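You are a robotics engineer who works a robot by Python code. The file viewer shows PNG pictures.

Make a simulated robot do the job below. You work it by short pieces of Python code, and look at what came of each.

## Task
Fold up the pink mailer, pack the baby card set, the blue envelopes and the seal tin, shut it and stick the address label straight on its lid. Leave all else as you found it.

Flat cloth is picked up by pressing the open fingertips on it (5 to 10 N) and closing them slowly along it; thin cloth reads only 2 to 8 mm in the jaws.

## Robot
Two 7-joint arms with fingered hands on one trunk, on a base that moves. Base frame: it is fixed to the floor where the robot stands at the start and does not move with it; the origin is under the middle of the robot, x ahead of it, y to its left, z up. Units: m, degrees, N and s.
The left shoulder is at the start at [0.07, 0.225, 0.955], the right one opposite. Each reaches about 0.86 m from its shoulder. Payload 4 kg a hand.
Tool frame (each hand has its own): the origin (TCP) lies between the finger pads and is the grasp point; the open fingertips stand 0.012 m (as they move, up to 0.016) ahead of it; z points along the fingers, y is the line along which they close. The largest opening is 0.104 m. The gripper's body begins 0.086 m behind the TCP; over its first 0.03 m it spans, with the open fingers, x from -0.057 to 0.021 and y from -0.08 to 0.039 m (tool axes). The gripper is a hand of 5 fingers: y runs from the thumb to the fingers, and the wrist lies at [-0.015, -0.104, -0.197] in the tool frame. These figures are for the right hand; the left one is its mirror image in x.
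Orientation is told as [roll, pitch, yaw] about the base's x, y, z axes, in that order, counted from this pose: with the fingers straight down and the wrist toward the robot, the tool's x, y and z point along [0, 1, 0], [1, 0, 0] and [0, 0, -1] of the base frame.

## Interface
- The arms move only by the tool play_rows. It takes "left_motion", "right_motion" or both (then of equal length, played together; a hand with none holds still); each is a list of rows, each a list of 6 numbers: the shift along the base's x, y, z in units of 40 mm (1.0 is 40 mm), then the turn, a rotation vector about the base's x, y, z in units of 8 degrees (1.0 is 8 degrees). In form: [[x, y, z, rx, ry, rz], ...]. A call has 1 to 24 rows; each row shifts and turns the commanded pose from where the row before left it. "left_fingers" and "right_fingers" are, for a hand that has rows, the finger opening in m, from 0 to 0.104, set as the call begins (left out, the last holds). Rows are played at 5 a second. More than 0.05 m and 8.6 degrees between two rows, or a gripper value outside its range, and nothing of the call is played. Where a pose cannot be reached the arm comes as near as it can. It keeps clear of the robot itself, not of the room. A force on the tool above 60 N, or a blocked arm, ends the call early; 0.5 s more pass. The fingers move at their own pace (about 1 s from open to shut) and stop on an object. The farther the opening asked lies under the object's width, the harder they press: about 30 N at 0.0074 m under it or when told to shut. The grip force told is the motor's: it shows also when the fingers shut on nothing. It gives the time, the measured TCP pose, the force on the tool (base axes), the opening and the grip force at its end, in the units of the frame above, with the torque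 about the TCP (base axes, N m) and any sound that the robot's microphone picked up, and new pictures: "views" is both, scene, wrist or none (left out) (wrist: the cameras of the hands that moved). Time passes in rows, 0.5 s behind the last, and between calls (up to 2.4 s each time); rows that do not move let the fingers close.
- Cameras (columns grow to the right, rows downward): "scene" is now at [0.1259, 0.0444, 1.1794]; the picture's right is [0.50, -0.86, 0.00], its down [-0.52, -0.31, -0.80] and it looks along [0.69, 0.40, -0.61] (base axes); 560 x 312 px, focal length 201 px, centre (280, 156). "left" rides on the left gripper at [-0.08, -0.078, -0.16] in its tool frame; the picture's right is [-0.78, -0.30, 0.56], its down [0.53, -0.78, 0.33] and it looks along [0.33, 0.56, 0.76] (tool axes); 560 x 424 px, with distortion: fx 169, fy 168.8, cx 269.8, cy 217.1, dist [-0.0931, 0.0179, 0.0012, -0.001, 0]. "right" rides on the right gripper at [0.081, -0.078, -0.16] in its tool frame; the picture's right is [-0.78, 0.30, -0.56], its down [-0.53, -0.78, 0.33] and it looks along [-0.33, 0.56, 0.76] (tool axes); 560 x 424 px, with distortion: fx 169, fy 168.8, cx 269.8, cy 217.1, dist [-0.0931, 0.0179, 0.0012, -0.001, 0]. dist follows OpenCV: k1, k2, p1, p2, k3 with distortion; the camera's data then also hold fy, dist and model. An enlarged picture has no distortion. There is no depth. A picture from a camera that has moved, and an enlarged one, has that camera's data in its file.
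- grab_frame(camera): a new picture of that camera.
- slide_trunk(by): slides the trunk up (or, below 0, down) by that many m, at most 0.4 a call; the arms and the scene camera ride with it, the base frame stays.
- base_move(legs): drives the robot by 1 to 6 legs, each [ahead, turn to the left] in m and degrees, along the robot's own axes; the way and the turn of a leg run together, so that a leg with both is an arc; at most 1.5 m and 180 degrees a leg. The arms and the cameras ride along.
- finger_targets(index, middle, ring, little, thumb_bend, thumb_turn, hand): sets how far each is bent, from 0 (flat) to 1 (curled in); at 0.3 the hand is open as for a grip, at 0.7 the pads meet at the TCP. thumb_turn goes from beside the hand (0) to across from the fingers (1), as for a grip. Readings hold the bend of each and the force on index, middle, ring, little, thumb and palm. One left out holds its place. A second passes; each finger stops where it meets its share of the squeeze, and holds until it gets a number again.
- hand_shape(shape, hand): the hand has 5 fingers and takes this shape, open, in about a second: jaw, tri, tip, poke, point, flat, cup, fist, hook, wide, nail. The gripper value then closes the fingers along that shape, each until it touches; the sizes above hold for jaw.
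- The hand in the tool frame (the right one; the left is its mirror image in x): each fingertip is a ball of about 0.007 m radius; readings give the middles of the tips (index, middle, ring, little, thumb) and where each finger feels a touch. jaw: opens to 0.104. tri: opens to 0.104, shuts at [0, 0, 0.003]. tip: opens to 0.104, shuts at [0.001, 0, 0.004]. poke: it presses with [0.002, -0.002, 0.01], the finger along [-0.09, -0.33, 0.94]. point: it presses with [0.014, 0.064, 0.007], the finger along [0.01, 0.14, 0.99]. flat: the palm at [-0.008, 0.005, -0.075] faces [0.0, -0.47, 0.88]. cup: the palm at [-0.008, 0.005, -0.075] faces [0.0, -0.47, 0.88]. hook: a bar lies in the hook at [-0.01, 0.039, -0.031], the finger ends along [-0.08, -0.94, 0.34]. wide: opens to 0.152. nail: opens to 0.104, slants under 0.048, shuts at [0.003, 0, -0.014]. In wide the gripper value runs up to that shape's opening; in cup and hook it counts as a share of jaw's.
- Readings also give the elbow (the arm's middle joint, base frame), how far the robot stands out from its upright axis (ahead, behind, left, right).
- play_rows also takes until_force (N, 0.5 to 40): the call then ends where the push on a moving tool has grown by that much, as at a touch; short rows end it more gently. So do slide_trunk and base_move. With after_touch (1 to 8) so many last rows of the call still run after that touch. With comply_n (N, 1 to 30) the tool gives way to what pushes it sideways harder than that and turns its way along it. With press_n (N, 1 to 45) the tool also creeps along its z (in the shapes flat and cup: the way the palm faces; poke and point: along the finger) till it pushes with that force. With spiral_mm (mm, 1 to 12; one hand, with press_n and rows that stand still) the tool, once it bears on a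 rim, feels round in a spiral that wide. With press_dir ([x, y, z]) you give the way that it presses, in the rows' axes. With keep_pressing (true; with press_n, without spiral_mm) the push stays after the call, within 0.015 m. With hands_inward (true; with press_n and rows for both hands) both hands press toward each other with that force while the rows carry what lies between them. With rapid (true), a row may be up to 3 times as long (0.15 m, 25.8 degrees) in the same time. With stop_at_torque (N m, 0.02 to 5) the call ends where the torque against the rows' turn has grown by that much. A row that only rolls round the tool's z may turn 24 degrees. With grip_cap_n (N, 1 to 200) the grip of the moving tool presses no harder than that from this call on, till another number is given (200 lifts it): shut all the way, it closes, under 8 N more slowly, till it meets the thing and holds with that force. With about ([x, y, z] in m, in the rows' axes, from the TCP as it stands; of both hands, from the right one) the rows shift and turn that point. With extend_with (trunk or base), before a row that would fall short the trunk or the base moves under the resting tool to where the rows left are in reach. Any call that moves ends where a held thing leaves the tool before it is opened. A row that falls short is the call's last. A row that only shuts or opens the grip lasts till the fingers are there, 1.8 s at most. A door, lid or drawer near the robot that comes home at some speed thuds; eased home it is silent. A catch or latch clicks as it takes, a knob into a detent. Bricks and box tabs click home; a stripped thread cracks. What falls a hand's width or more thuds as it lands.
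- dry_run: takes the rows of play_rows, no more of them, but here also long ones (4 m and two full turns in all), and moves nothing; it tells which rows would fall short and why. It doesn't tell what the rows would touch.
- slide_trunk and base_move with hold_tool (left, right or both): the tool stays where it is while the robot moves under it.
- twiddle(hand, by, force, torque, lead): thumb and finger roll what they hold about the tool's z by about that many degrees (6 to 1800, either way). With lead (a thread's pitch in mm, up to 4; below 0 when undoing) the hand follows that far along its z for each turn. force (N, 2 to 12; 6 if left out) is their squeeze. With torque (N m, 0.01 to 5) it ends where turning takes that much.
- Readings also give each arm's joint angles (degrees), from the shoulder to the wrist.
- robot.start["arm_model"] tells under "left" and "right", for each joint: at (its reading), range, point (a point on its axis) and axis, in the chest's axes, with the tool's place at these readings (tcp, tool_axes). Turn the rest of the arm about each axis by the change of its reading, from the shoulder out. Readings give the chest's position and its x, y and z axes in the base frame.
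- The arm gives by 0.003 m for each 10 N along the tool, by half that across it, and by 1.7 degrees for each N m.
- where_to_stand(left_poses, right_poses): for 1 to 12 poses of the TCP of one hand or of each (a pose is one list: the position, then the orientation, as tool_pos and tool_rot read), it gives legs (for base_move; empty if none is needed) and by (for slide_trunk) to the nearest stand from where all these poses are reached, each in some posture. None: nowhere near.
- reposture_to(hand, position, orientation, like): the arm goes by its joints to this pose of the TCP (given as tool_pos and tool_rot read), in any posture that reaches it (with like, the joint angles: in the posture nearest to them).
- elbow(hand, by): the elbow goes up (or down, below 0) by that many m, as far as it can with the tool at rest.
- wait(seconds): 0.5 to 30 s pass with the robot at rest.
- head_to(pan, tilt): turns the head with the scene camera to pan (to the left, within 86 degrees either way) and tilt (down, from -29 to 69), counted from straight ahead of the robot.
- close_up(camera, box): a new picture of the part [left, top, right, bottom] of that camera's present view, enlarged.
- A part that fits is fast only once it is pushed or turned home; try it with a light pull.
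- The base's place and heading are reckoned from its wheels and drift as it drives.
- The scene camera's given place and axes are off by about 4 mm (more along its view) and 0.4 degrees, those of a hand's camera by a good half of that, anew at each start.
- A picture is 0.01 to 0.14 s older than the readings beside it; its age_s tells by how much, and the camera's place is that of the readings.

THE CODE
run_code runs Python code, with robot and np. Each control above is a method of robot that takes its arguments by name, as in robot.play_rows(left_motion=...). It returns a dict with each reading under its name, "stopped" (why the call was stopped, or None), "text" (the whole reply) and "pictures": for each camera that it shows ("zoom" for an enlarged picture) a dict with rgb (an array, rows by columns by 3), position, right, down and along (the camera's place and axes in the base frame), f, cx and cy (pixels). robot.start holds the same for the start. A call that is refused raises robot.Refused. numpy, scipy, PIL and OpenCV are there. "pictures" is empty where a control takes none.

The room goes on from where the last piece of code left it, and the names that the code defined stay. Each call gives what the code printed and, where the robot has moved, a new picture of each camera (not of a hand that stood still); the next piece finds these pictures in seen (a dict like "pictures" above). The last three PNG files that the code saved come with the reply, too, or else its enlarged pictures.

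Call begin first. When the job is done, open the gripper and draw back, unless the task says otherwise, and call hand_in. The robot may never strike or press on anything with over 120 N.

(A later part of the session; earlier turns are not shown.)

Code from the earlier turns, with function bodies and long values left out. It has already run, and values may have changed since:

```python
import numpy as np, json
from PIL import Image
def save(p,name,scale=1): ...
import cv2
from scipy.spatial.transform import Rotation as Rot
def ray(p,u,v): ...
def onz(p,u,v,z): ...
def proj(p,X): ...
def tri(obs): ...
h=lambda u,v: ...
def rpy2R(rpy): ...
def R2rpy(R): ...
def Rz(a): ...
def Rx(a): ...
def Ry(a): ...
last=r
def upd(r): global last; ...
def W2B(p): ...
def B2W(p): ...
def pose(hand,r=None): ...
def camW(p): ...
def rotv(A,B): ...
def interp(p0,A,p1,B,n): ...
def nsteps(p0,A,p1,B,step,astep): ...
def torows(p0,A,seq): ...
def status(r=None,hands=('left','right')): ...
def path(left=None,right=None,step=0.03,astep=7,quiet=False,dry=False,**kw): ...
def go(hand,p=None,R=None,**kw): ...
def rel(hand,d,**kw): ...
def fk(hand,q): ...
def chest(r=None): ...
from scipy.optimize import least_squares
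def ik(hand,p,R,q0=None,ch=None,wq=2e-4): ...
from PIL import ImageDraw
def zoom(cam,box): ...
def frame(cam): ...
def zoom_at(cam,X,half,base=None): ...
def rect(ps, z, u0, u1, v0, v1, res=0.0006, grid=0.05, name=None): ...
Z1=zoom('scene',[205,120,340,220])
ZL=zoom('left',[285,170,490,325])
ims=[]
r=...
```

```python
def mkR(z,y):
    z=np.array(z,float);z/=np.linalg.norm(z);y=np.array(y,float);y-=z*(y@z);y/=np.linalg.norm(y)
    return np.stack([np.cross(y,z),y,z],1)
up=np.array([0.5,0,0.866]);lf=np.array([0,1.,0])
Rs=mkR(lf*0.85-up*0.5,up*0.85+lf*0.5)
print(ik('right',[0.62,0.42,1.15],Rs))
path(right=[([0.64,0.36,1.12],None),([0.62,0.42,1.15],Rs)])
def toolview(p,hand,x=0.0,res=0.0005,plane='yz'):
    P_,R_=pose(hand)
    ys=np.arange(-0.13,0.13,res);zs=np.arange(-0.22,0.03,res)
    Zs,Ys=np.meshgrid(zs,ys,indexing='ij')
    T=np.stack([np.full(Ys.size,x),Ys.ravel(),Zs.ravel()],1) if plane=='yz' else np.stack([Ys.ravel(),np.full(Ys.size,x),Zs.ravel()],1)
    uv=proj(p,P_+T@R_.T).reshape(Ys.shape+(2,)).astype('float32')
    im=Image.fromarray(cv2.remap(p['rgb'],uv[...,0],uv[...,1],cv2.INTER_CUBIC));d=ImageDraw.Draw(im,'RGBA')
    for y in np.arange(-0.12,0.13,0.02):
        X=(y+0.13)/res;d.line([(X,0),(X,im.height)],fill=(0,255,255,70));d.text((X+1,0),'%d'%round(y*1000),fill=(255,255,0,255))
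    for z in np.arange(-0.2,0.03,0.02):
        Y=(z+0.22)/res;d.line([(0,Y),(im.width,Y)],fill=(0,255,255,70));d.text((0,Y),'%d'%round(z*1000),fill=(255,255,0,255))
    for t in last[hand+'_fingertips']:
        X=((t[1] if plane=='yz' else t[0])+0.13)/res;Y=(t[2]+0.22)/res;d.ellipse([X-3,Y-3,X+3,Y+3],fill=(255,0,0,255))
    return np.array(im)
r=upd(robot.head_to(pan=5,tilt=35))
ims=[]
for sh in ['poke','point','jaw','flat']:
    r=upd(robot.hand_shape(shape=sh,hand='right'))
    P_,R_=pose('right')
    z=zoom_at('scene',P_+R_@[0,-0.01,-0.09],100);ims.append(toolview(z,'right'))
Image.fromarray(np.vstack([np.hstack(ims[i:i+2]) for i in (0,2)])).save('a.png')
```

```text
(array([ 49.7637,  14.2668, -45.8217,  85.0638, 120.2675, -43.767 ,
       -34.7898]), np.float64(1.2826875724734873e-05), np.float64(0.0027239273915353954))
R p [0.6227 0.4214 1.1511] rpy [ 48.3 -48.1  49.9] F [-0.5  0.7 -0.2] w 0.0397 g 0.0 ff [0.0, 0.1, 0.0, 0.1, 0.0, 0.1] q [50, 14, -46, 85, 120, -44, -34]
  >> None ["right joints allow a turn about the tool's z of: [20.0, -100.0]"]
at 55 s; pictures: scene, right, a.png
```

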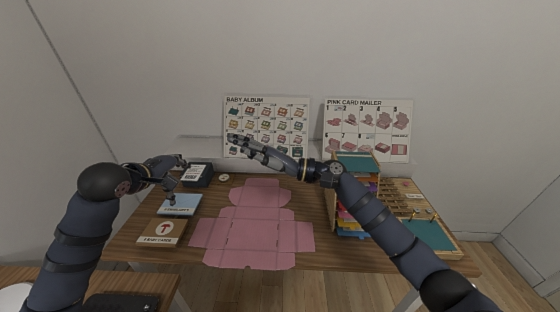

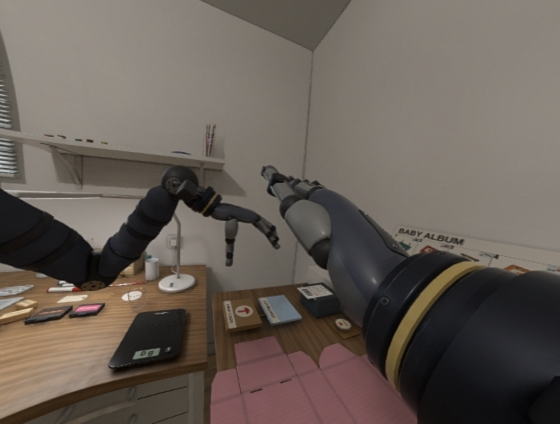

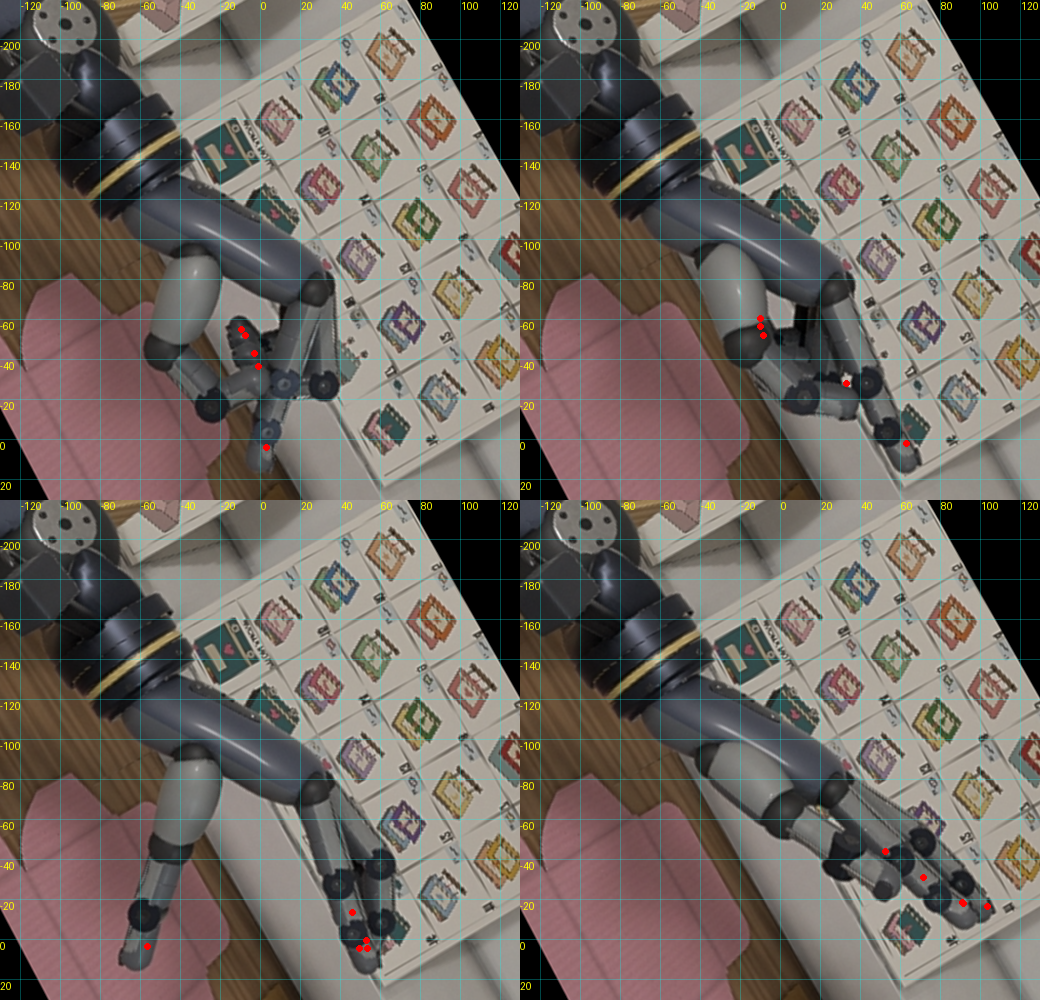

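```python
ims=[]
def snap(hand='right'):
    P_,R_=pose(hand)
    z=zoom_at('scene',P_+R_@[0,-0.01,-0.09],100);ims.append(toolview(z,hand));print(last[hand+'_bend'],last[hand+'_fingertips'],last[hand+'_finger forces'])
upd(robot.hand_shape(shape='poke',hand='right'));upd(robot.wait(seconds=0.5))
upd(robot.finger_targets(index=0,hand='right'));upd(robot.wait(seconds=0.5));snap()
upd(robot.hand_shape(shape='nail',hand='right'))
upd(robot.play_rows(right_motion=[[0]*6]*3,right_fingers=0.04));snap()
upd(robot.hand_shape(shape='jaw',hand='right'))
upd(robot.play_rows(right_motion=[[0]*6]*3,right_fingers=0.03));snap()
upd(robot.play_rows(right_motion=[[0]*6]*3,right_fingers=0.003));snap()
Image.fromarray(np.vstack([np.hstack(ims[i:i+2]) for i in (0,2)])).save('a.png')
```

```text
[0.5, 0.93, 0.95, 0.96, 1.0, 1.0] [[0.0068, 0.026, 0.0079], [-0.0099, -0.0038, -0.0467], [-0.0251, -0.0074, -0.0551], [-0.0377, -0.0088, -0.0608], [0.006, -0.0036, -0.0416]] [0.1, 0.0, 0.0, 0.0, 0.0, 0.0]
[0.64, 0.93, 0.95, 0.96, 0.42, 1.0] [[0.0022, 0.0268, -0.0139], [-0.0099, -0.0038, -0.0467], [-0.0251, -0.0074, -0.0551], [-0.0377, -0.0088, -0.0608], [0.0006, -0.0276, -0.0152]] [0.0, 0.1, 0.1, 0.1, 0.1, 0.0]
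[0.59, 0.58, 0.59, 0.58, 0.59, 1.0] [[0.0059, 0.0215, 0.0043], [-0.0111, 0.0222, 0.0039], [-0.0272, 0.0227, 0.0005], [-0.043, 0.0257, -0.0123], [0.0, -0.0213, 0.0026]] [0.0, 0.0, 0.0, 0.0, 0.0, 0.1]
[0.7, 0.7, 0.68, 0.69, 0.7, 1.0] [[0.0059, 0.0076, 0.0034], [-0.0105, 0.0081, 0.0036], [-0.0269, 0.0091, 0.001], [-0.0416, 0.0119, -0.0118], [-0.0003, -0.0075, 0.0029]] [0.0, 0.0, 0.0, 0.0, 0.0, 0.0]
at 66 s; pictures: scene, a.png
```

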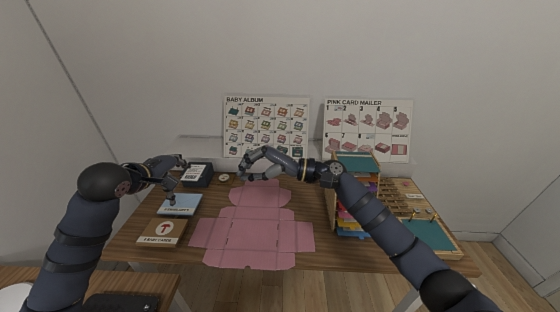

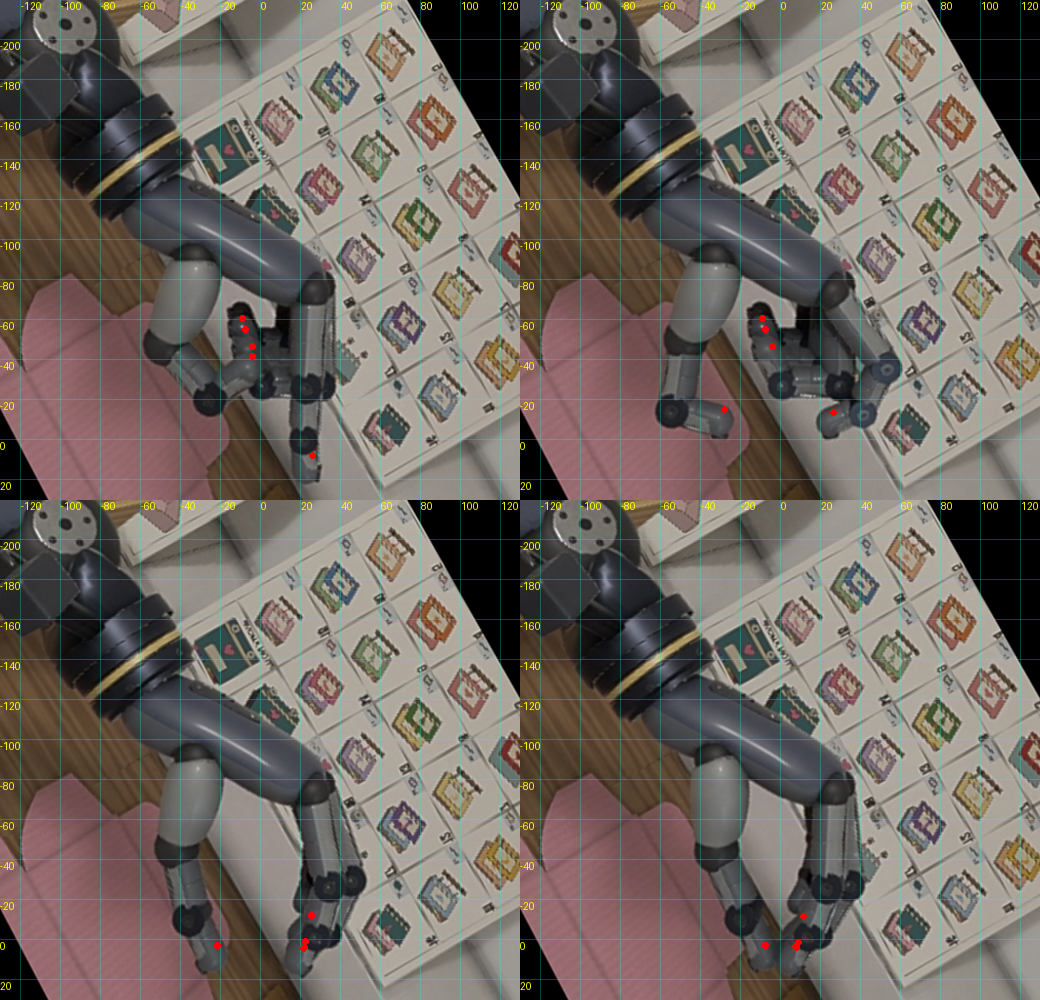

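```python
ims=[]
upd(robot.hand_shape(shape='point',hand='right'));upd(robot.wait(seconds=0.5));snap()
for i in range(3):
    upd(robot.finger_targets(index=0,thumb_turn=1,thumb_bend=1,hand='right'));print(last['right_bend'],last['right_fingertips'],last['right_shape'])
snap()
print(last['text'][-900:])
upd(robot.finger_targets(thumb_turn=0,thumb_bend=0.0,hand='right'));upd(robot.wait(seconds=1));snap()
upd(robot.finger_targets(thumb_turn=0,thumb_bend=1.0,hand='right'));upd(robot.wait(seconds=1));snap()
Image.fromarray(np.vstack([np.hstack(ims[i:i+2]) for i in (0,2)])).save('a.png')
```

```text
[0.29, 1.0, 1.0, 1.0, 0.98, 0.86] [[0.0149, 0.0621, -0.0005], [-0.0087, -0.0073, -0.0573], [-0.0253, -0.0097, -0.0623], [-0.0367, -0.0101, -0.0659], [0.0176, 0.0308, -0.027]] [0.0, 0.1, 0.0, 0.0, 0.0, 0.0]
[0.03, 1.0, 1.0, 1.0, 1.0, 0.93] [[0.0113, 0.0939, -0.0221], [-0.0087, -0.0073, -0.0573], [-0.0253, -0.0097, -0.0623], [-0.0372, -0.0103, -0.0668], [0.0127, 0.0373, -0.0336]] fingers
[0.0, 1.0, 1.0, 1.0, 1.0, 0.93] [[0.0117, 0.0959, -0.0241], [-0.0087, -0.0073, -0.0573], [-0.0253, -0.0097, -0.0623], [-0.0372, -0.0103, -0.0668], [0.0127, 0.0373, -0.0336]] fingers
[0.0, 1.0, 1.0, 1.0, 1.0, 0.93] [[0.0117, 0.0959, -0.0241], [-0.0087, -0.0073, -0.0573], [-0.0253, -0.0097, -0.0623], [-0.0372, -0.0103, -0.0668], [0.0127, 0.0373, -0.0336]] fingers
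[0.0, 1.0, 1.0, 1.0, 1.0, 0.93] [[0.0117, 0.0959, -0.0241], [-0.0087, -0.0073, -0.0573], [-0.0253, -0.0097, -0.0623], [-0.0372, -0.0103, -0.0668], [0.0127, 0.0373, -0.0336]] [0.0, 0.0, 0.0, 0.0, 0.1, 0.0]
_tool_pos: [0.7507, -0.0343, 1.151]
right_tool_rot: [48.3, -47.9, 13.0]
right_wrist_force: [0.2, -0.5, -0.1]
right_mean force: [0.29, -0.15, 0.12]
right_moment: [-0.05, 0.03, -0.02]
right_gripper_width: 0.0452
right_grip_force: 0.0
right_shape: fingers
right_bend: [0.0, 1.0, 1.0, 1.0, 1.0, 0.93]
right_finger forces: [0.0, 0.0, 0.0, 0.0, 0.1, 0.0]
right_fingertips: [[0.0117, 0.0959, -0.0241], [-0.0087, -0.0073, -0.0573], [-0.0253, -0.0097, -0.0623], [-0.0372, -0.0103, -0.0668], [0.0127, 0.0373, -0.0336]]
right_joint angles: [50.5, 14.3, -46.1, 84.9, 119.9, -43.6, -34.1]
right_elbow: [0.3357, -0.249, 1.0583]
trunk travel left (down, up): [-0.745, 0.195]
robot x, y, heading: [0.2636, 0.1864, -38.3]
stands out: [0.618, 0.27, 0.497, 0.37]
chest position: [0.2622, 0.1834, 1.2492]
chest axes: [[0.7847, -0.6199, -0.0002], [0.6199, 0.7847, -0.0001], [0.0002, 0.0, 1.0]]
head pan, tilt: [5.0, 35.0]
[0.0, 1.0, 1.0, 1.0, 0.13, 0.3] [[0.0117, 0.0959, -0.0241], [-0.0087, -0.0073, -0.0573], [-0.0253, -0.0097, -0.0623], [-0.0372, -0.0103, -0.0668], [0.0934, -0.0602, -0.0518]] [0.0, 0.1, 0.0, 0.0, 0.0, 0.0]
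[0.0, 1.0, 1.0, 1.0, 1.0, 0.64] [[0.0117, 0.0959, -0.0241], [-0.0087, -0.0073, -0.0573], [-0.0253, -0.0097, -0.0623], [-0.0372, -0.0103, -0.0668], [0.0348, 0.0395, -0.0428]] [0.1, 0.0, 0.1, 0.0, 0.0, 0.1]
at 75 s; pictures: scene, right, a.png
```

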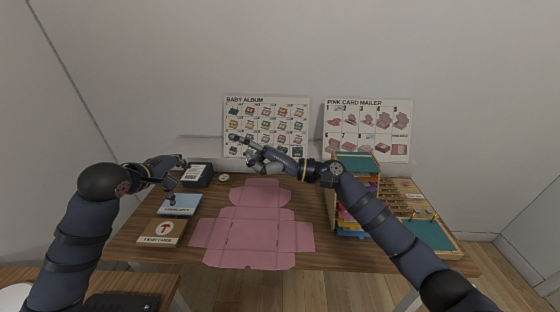

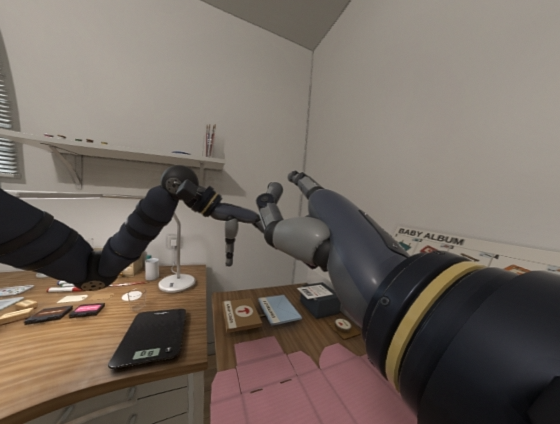

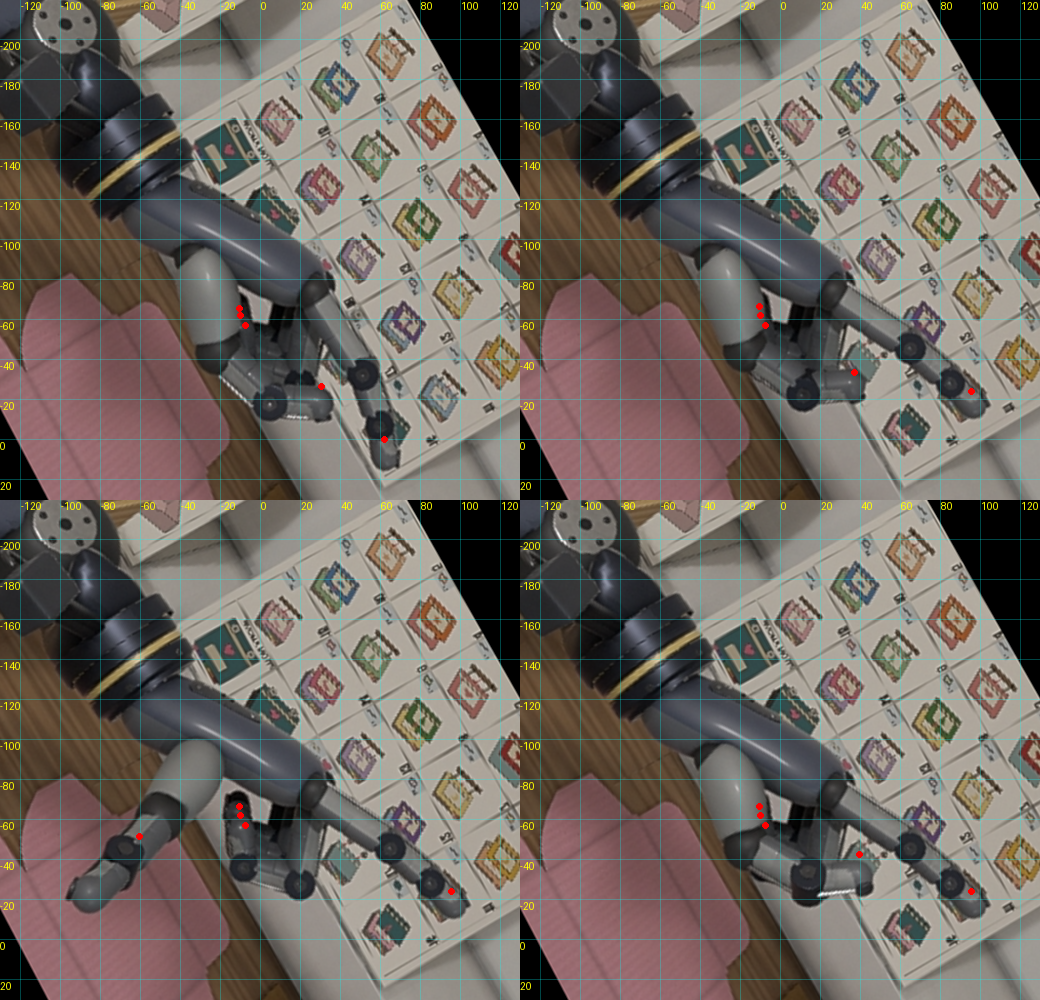

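```python
def stick(hand):
    upd(robot.hand_shape(shape='point',hand=hand));upd(robot.wait(seconds=0.5))
    for i in range(2): upd(robot.finger_targets(index=0,thumb_turn=1,thumb_bend=1,hand=hand))
    print(hand,last[hand+'_bend'],last[hand+'_fingertips'][0])
stick('right');stick('left')
TIP={'right':np.array([0.0117,0.0959,-0.0241]),'left':np.array([-0.0117,0.0959,-0.0241])}
def unit(v): v=np.array(v,float);return v/np.linalg.norm(v)
def stickR(az,el,roll=0):
    """finger points to azimuth az (0=+u, 90=+v), el below horizontal; roll 0 = palm down, + = right-hand turn about finger"""
    d=np.array([np.cos(np.radians(az))*np.cos(np.radians(el)),np.sin(np.radians(az))*np.cos(np.radians(el)),-np.sin(np.radians(el))])
    n=np.array([np.cos(np.radians(az))*np.sin(np.radians(el)),np.sin(np.radians(az))*np.sin(np.radians(el)),np.cos(np.radians(el))])
    n=Rot.from_rotvec(d*roll,degrees=True).apply(n)
    return mkR(0.6*d-0.8*n,0.8*d+0.6*n)
def tp(hand,tip,R,off=None): return (np.array(tip,float)-R@(TIP[hand] if off is None else np.array(off)),R)
def tip(hand,i=0,r=None):
    r=r or last;p,R=pose(hand,r);return p+R@np.array(r[hand+'_fingertips'][i])
for az in (-20,-45,-70):
  for el in (50,65,80):
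    q,e,ea=ik('left',*tp('left',[0.70,0.45,0.81],stickR(az,el)));print(az,el,q.round(),round(e,4),round(ea,1))
print(stickR(0,53.13).round(2))
```

```text
right [0.0, 1.0, 1.0, 1.0, 1.0, 0.93] [0.0121, 0.096, -0.0246]
left [0.0, 1.0, 1.0, 1.0, 1.0, 0.93] [-0.012, 0.0963, -0.0247]
-20 50 [ 16.  24. -21.  99.  26. -81.   5.] 0.0 0.0
-20 65 [ 28.  20. -24.  89.  28. -99.   5.] 0.0 0.0
-20 80 [  42.   18.  -34.   73.   36. -108.    7.] 0.0 0.0
-45 50 [ 23.  27. -19.  88.  43. -80. -27.] 0.0 0.0
-45 65 [ 33.  22. -26.  81.  36. -95. -23.] 0.0 0.0
-45 80 [  46.   19.  -38.   68.   37. -105.  -19.] 0.0 0.0
-70 50 [ 34.  25. -22.  69.  53. -83. -59.] 0.0 0.0
-70 65 [ 42.  23. -32.  69.  45. -92. -50.] 0.0 0.0
-70 80 [  50.   18.  -41.   62.   37. -100.  -44.] 0.0 0.0
[[ 0.    0.96 -0.28]
 [ 1.    0.    0.  ]
 [ 0.   -0.28 -0.96]]
at 83 s; pictures: scene, right, left
```

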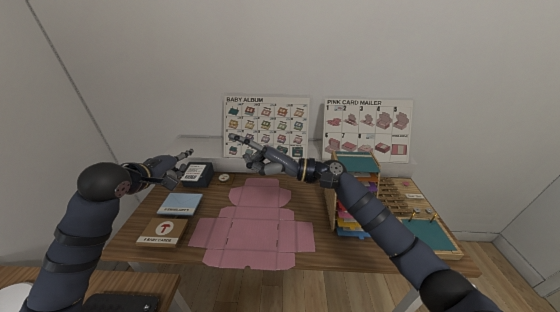

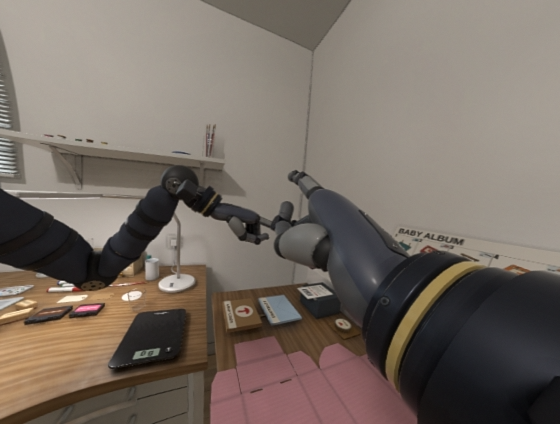

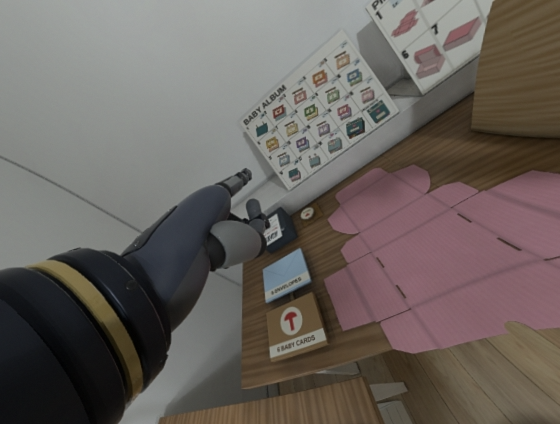

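```python
TIP={'right':np.array([0.012,0.096,-0.0245]),'left':np.array([-0.012,0.096,-0.0245])}
def status(r=None,hands=('left','right')):
    r=r or last
    for hd in hands:
        p,R=pose(hd,r)
        print(hd[0].upper(),'tcp',p.round(4),'tip',tip(hd,0,r).round(4),'F',B2W(r.get(hd+'_mean force',r[hd+'_wrist_force'])).round(1),'w',r[hd+'_gripper_width'],'g',r[hd+'_grip_force'],'ff',r[hd+'_finger forces'],'q',np.round(r[hd+'_joint angles']).astype(int).tolist())
    extra=[l for l in r['text'].split('\n') if not any(l.startswith(k) for k in ('left_','right_','clock','trunk travel','robot x','stands out','chest','head pan','left joints allow','right joints allow'))]
    if extra or r['stopped']: print('  >>',r['stopped'],extra)
def plan(H,off,step,astep):
    cur={};seq={};st={}
    for k in H:
        p,R=pose(k);st[k]=(p,R);cur[k]=(p+R@off[k],R);seq[k]=[]
    for i in range(len(next(iter(H.values())))):
        tg={k:(cur[k][0] if H[k][i][0] is None else np.array(H[k][i][0],float),cur[k][1] if H[k][i][1] is None else H[k][i][1]) for k in H}
        n=max(nsteps(*cur[k],*tg[k],step,astep) for k in H)
        for k in H: seq[k]+=[(p-R@off[k],R) for p,R in interp(*cur[k],*tg[k],n)]; cur[k]=tg[k]
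    return st,seq
def mv(left=None,right=None,off='tip',step=0.025,astep=7,quiet=False,dry=False,hold=0,**kw):
    H={k:v for k,v in (('left',left),('right',right)) if v is not None}
    if isinstance(off,str): o={k:(TIP[k] if off=='tip' else np.zeros(3)) for k in H}
    elif isinstance(off,dict): o={k:np.array(off[k],float) for k in H}
    else: o={k:np.array(off,float) for k in H}
    st,seq=plan(H,o,step,astep)
    rows={k:torows(*st[k],seq[k])+[[0.]*6]*hold for k in H}
    N=len(next(iter(rows.values())))
    if dry:
        print(N,robot.dry_run(**{k+'_motion':rows[k][:24] for k in H})['text']); return
    for i in range(0,N,24):
        r=upd(robot.play_rows(**{k+'_motion':rows[k][i:i+24] for k in H},**kw))
        bad='out of reach' in r['text']
        if r['stopped'] or bad: break
    if not quiet or r['stopped'] or bad: status(r,list(H))
    if bad: raise RuntimeError('out of reach')
    return r
def m1(hand,*wps,**kw): return mv(**{hand:[w if isinstance(w,tuple) else (w,None) for w in wps]},**kw)
def dm(hand,d,**kw): return m1(hand,pose(hand)[0]+np.array(d,float),off='tcp',**kw)
m1('right',([0.62,0.30,1.05],stickR(35,35)),([0.58,0.30,0.92],stickR(20,45)))
m1('left',([0.72,0.47,0.95],stickR(-45,65)),([0.71,0.46,0.835],None))
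dm('left',[0,0,-0.045],step=0.003,until_force=2.0)
upd(robot.wait(seconds=0.5));status()
r=upd(robot.head_to(pan=15,tilt=52))
save(zoom_at('scene',[0.72,0.43,0.8],70),'a.png',2)
```

```text
R tcp [0.4897 0.2533 0.9111] tip [0.5778 0.299  0.922 ] F [0.3 1.  0.4] w 0.0457 g 0.1 ff [0.1, 0.1, 0.0, 0.1, 0.1, 0.0] q [57, 34, -84, 127, 34, -85, 68]
L tcp [0.6502 0.5339 0.86  ] tip [0.7102 0.4571 0.8372] F [0.1 0.4 0.3] w 0.0459 g 0.0 ff [0.0, 0.0, 0.1, 0.0, 0.0, 0.0] q [42, 31, -39, 81, 49, -91, -16]
L tcp [0.6506 0.5339 0.8311] tip [0.7092 0.4579 0.8083] F [ 1.3 -0.1  1.4] w 0.045 g 1.1 ff [1.2, 0.0, 0.0, 0.0, 0.0, 0.0] q [40, 30, -39, 78, 48, -87, -18]
  >> stopped in row 12 (left hand): the force on the tool changed by as much as was asked; the commanded pose now lies on the row's line, as far along as the tool got ["stopped in row 12 (left hand): the force on the tool changed by as much as was asked; the commanded pose now lies on the row's line, as far along as the tool got"]
L tcp [0.6501 0.5339 0.8311] tip [0.7098 0.458  0.8087] F [-0.3  0.1  1.3] w 0.0454 g 0.7 ff [0.9, 0.0, 0.0, 0.1, 0.0, 0.0] q [40, 30, -39, 78, 48, -87, -18]
R tcp [0.4902 0.2534 0.9109] tip [0.5783 0.2991 0.9218] F [0.1 0.1 0.2] w 0.0457 g 0.1 ff [0.0, 0.0, 0.0, 0.1, 0.0, 0.0] q [58, 34, -85, 127, 35, -84, 69]
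at 95 s; pictures: scene, right, left, a.png
```

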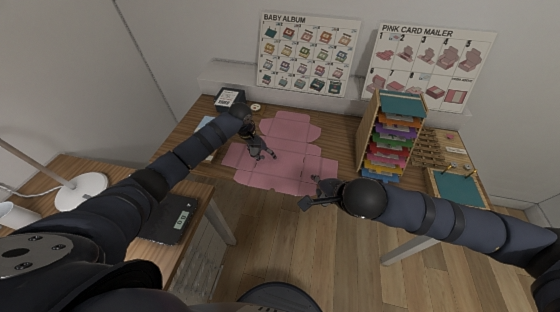

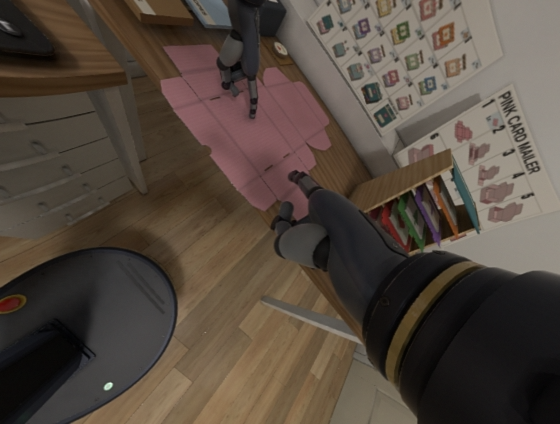

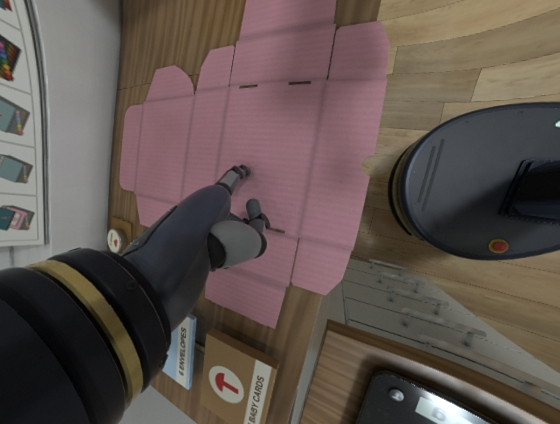

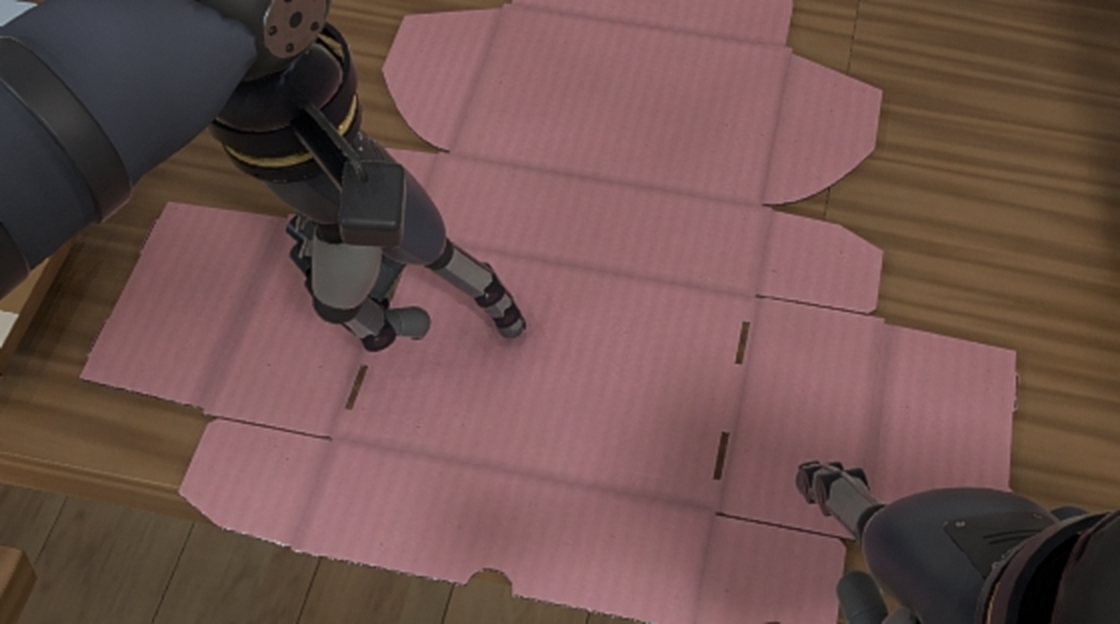

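```python
ZC=0.8015
views=[('scene',Z1),('left',ZL)]
def collect(cams=('scene','left','right'),pts=([0.69,0.35,ZC],[0.69,0.52,ZC],[0.88,0.43,ZC])):
    for c in cams:
        b=frame(c)
        for X in pts:
            dist=np.linalg.norm(np.array(X)-b['position']);half=max(47,0.17/dist*b['f'])
            u,v=proj(b,X)[0]
            if 20<u<540 and 20<v<b['rgb'].shape[0]-20: views.append((c,zoom_at(c,X,half,b)))
collect()
dm('left',[0,0,0.03],quiet=True)
mv(left=[([0.80,0.56,0.93],stickR(-10,60))],right=[([0.68,0.33,0.93],stickR(60,55))],quiet=True);upd(robot.wait(seconds=0.5));collect()
mv(left=[([0.70,0.58,0.93],stickR(-70,50))],right=[([0.74,0.28,0.95],stickR(5,60))],quiet=True);upd(robot.wait(seconds=0.5));collect()
print(len(views))
ref=rect(Z1,ZC,0.54,1.12,0.15,0.75,res=0.0005,grid=0.05,name='a.png')
```

```text
29
at 101 s; pictures: scene, right, left, a.png
```

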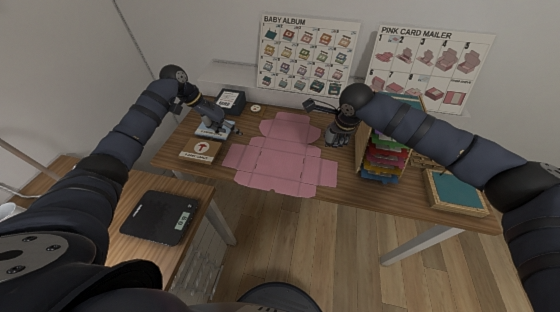

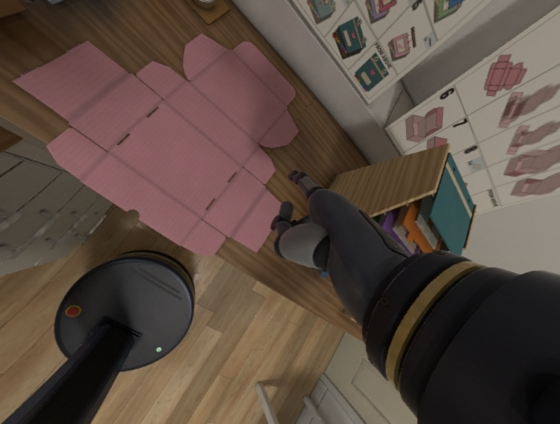

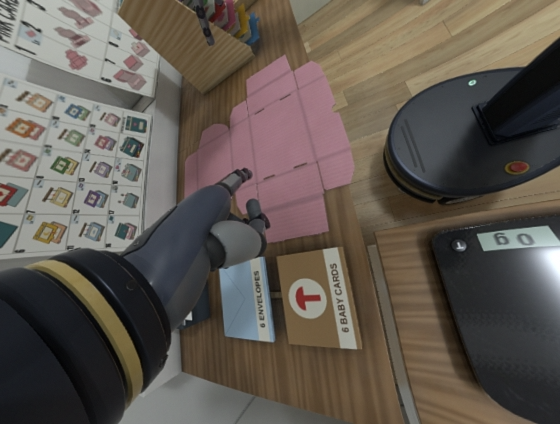

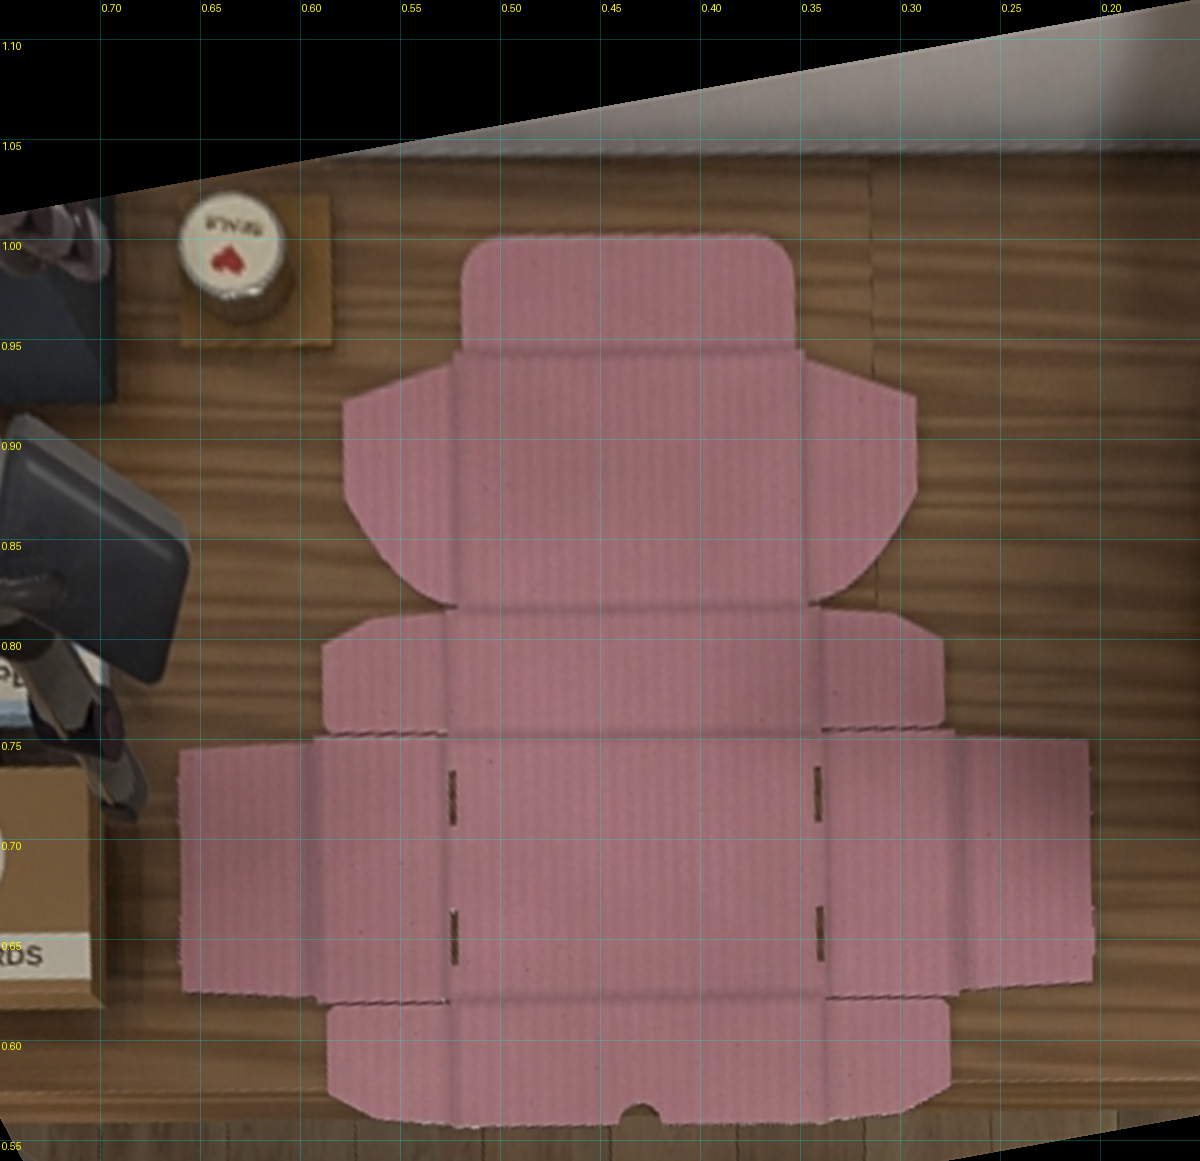

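```python
feat=[(452,797),(454,937),(817,794),(820,933),(180,750),(182,991),(1089,741),(1092,980),(343,402),(916,397),(458,606),(808,604),(322,646),(944,640),(470,245),(785,243),(640,1105)]
F0=np.array([[1.12-y*0.0005,0.75-x*0.0005,ZC] for x,y in feat])
def pinkness(im):
    a=np.array(im).astype('float32')+1;return cv2.GaussianBlur(a[...,2]/(a[...,1]+5)*1.0,(0,0),1.2)
def patch(p,X,half): 
    return np.array(rect(p,X[2],X[0]-half,X[0]+half,X[1]-half,X[1]+half,res=0.0005,grid=0))
obs=[]
for j,X in enumerate(F0):
    T=pinkness(patch(Z1,X,0.02))
    for i,(c,p) in enumerate(views):
        uv=proj(p,X)[0]
        if not(15<uv[0]<545 and 15<uv[1]<p['rgb'].shape[0]-15): continue
        I=pinkness(patch(p,X,0.046));m=cv2.matchTemplate(I,T,cv2.TM_CCOEFF_NORMED);_,s,_,loc=cv2.minMaxLoc(m)
        if s>0.88:
            Y=X+np.array([-(loc[1]-52)*0.0005,-(loc[0]-52)*0.0005,0]);obs.append((i,j,proj(p,Y)[0],s,Y-X))
print(len(obs))
CAMS=['scene','left','right'];CAL={c:np.zeros(6) for c in CAMS}
def corr(p,c,x=None):
    x=CAL[c] if x is None else x
    M=np.stack([p['right'],p['down'],p['along']],1);q=dict(p)
    q['position']=p['position']+M@x[:3];M2=M@Rot.from_rotvec(x[3:]).as_matrix()
    q['right'],q['down'],q['along']=M2.T;return q
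def resid(x):
    cal=dict(zip(CAMS,x[:18].reshape(3,6)));pts=x[18:].reshape(-1,2);out=[]
    vs=[corr(p,c,cal[c]) for c,p in views]
    for i,j,uv,s,_ in obs: out+=list((onz(vs[i],*uv,ZC)[:2]-pts[j])/0.001)
    for c in CAMS:
        k=1 if c=='scene' else 0.6
        out+=list(cal[c][:3]/(0.004*k))+list(cal[c][3:]/np.radians(0.4*k))
    return np.array(out)
s=least_squares(resid,np.r_[np.zeros(18),F0[:,:2].ravel()],loss='soft_l1',x_scale=0.003)
e=resid(s.x)[:2*len(obs)].reshape(-1,2)
for c,x in zip(CAMS,s.x[:18].reshape(3,6)): print(c,(x[:3]*1000).round(1),np.degrees(x[3:]).round(2))
for i,(c,p) in enumerate(views):
    k=[n for n,o in enumerate(obs) if o[0]==i]
    if k: print(i,c,len(k),np.median(e[k],0).round(1),np.abs(e[k]).max().round(1),(np.median([obs[n][4] for n in k],0)*1000).round(1)[:2])
print(((s.x[18:].reshape(-1,2)-F0[:,:2])*1000).round(1).tolist())
```

```text
157
scene [-0.4 -2.3  3.8] [ 0.42  0.12 -0.42]
left [0.9 1.7 5.2] [-0.01  0.12 -0.08]
right [-0.2  1.3  0.1] [ 0.26  0.04 -0.04]
0 scene 17 [0.5 0.4] 1.4 [0. 0.]
1 left 15 [-0.2 -0.4] 1.2 [12.  -1.5]
2 scene 4 [-0.  -0.2] 0.5 [-0.5 -1.5]
3 scene 4 [-0.1 -0.2] 0.5 [-0.5 -2. ]
4 scene 7 [-0.2 -0.1] 0.6 [-1.  -1.5]
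5 left 4 [-0.2  0.2] 0.7 [15.5 -6.3]
6 left 2 [ 1.  -0.2] 1.4 [16.2 -1.8]
7 left 3 [-0.1 -0.6] 0.6 [25.5 -5. ]
8 right 7 [-0.5 -0.5] 2.1 [10.5 -1.5]
9 right 3 [-0.3 -0.7] 1.0 [ 9.  -2.5]
10 right 4 [-0.1 -0.2] 1.1 [10.  -1.2]
11 scene 5 [-0.2 -0.2] 0.5 [-0.5 -1.5]
12 scene 6 [-0.1  0. ] 0.4 [-0.5 -1.5]
13 scene 7 [-0.1  0. ] 0.5 [-1. -2.]
14 left 3 [0.2 0.8] 1.5 [12.5 -4. ]
15 left 4 [-0.3  0.2] 0.4 [11.7 -1.5]
16 left 4 [-0.1  0.5] 1.5 [17.5 -1.2]
17 right 3 [ 0.5 -0.1] 0.7 [11.5 -1. ]
18 right 6 [0.2 0.7] 1.2 [10. -1.]
19 right 4 [0.5 0.5] 1.2 [12.  -0.3]
20 scene 7 [-0.2 -0.2] 1.5 [-0.5 -1.5]
21 scene 6 [-0.1  0.1] 0.3 [-0.5 -1.7]
22 scene 8 [-0.2 -0.2] 3.3 [-0.7 -2. ]
23 left 6 [-0.1  0.1] 0.6 [12.7 -7.3]
24 left 4 [ 0.1 -0.3] 25.1 [13.  -4.5]
25 left 4 [ 0.1 -0.9] 1.9 [17.  -7.8]
26 right 4 [0.3 0.9] 1.6 [11.7  0.3]
27 right 3 [0.  0.1] 0.3 [10.  -0.5]
28 right 3 [-0.   0.6] 0.8 [13.   0.5]
[[9.8, -0.2], [9.5, -0.7], [11.0, -0.5], [10.8, -0.6], [8.8, 0.1], [8.0, -1.1], [12.4, -1.4], [13.2, -1.1], [11.5, 1.0], [13.9, 0.2], [10.6, -0.1], [12.0, 0.8], [9.9, 0.2], [12.2, -0.5], [13.1, 1.2], [14.5, 0.7], [10.1, -1.2]]
at 101 s; pictures: none, as the robot has not moved
```

```python
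CAL=dict(zip(CAMS,s.x[:18].reshape(3,6)))
def zoom(cam,box): return corr(camW(robot.close_up(camera=cam,box=[int(b) for b in box])['pictures']['zoom']),cam)
def frame(cam): return corr(camW(robot.grab_frame(camera=cam)['pictures'][cam]),cam)
FP=s.x[18:].reshape(-1,2);print(FP)
A_=zoom_at('scene',[0.78,0.43,0.8],80);rect(A_,ZC,0.54,1.08,0.17,0.70,res=0.0005,name='a.png')
B_=zoom_at('left',[0.72,0.78,0.82],110);save(B_,'b.png',2)
C_=zoom_at('scene',[0.85,0.70,0.82],70);save(C_,'c.png',2)
```

```text
[[0.7313 0.5238]
 [0.661  0.5223]
 [0.734  0.341 ]
 [0.6643 0.3394]
 [0.7538 0.6601]
 [0.6325 0.6579]
 [0.7619 0.2041]
 [0.6432 0.2029]
 [0.9305 0.5795]
 [0.9354 0.2922]
 [0.8276 0.5209]
 [0.83   0.3468]
 [0.8069 0.5892]
 [0.8122 0.2775]
 [1.0106 0.5162]
 [1.013  0.3582]
 [0.5776 0.4288]]
at 101 s; pictures: a.png, b.png, c.png
```

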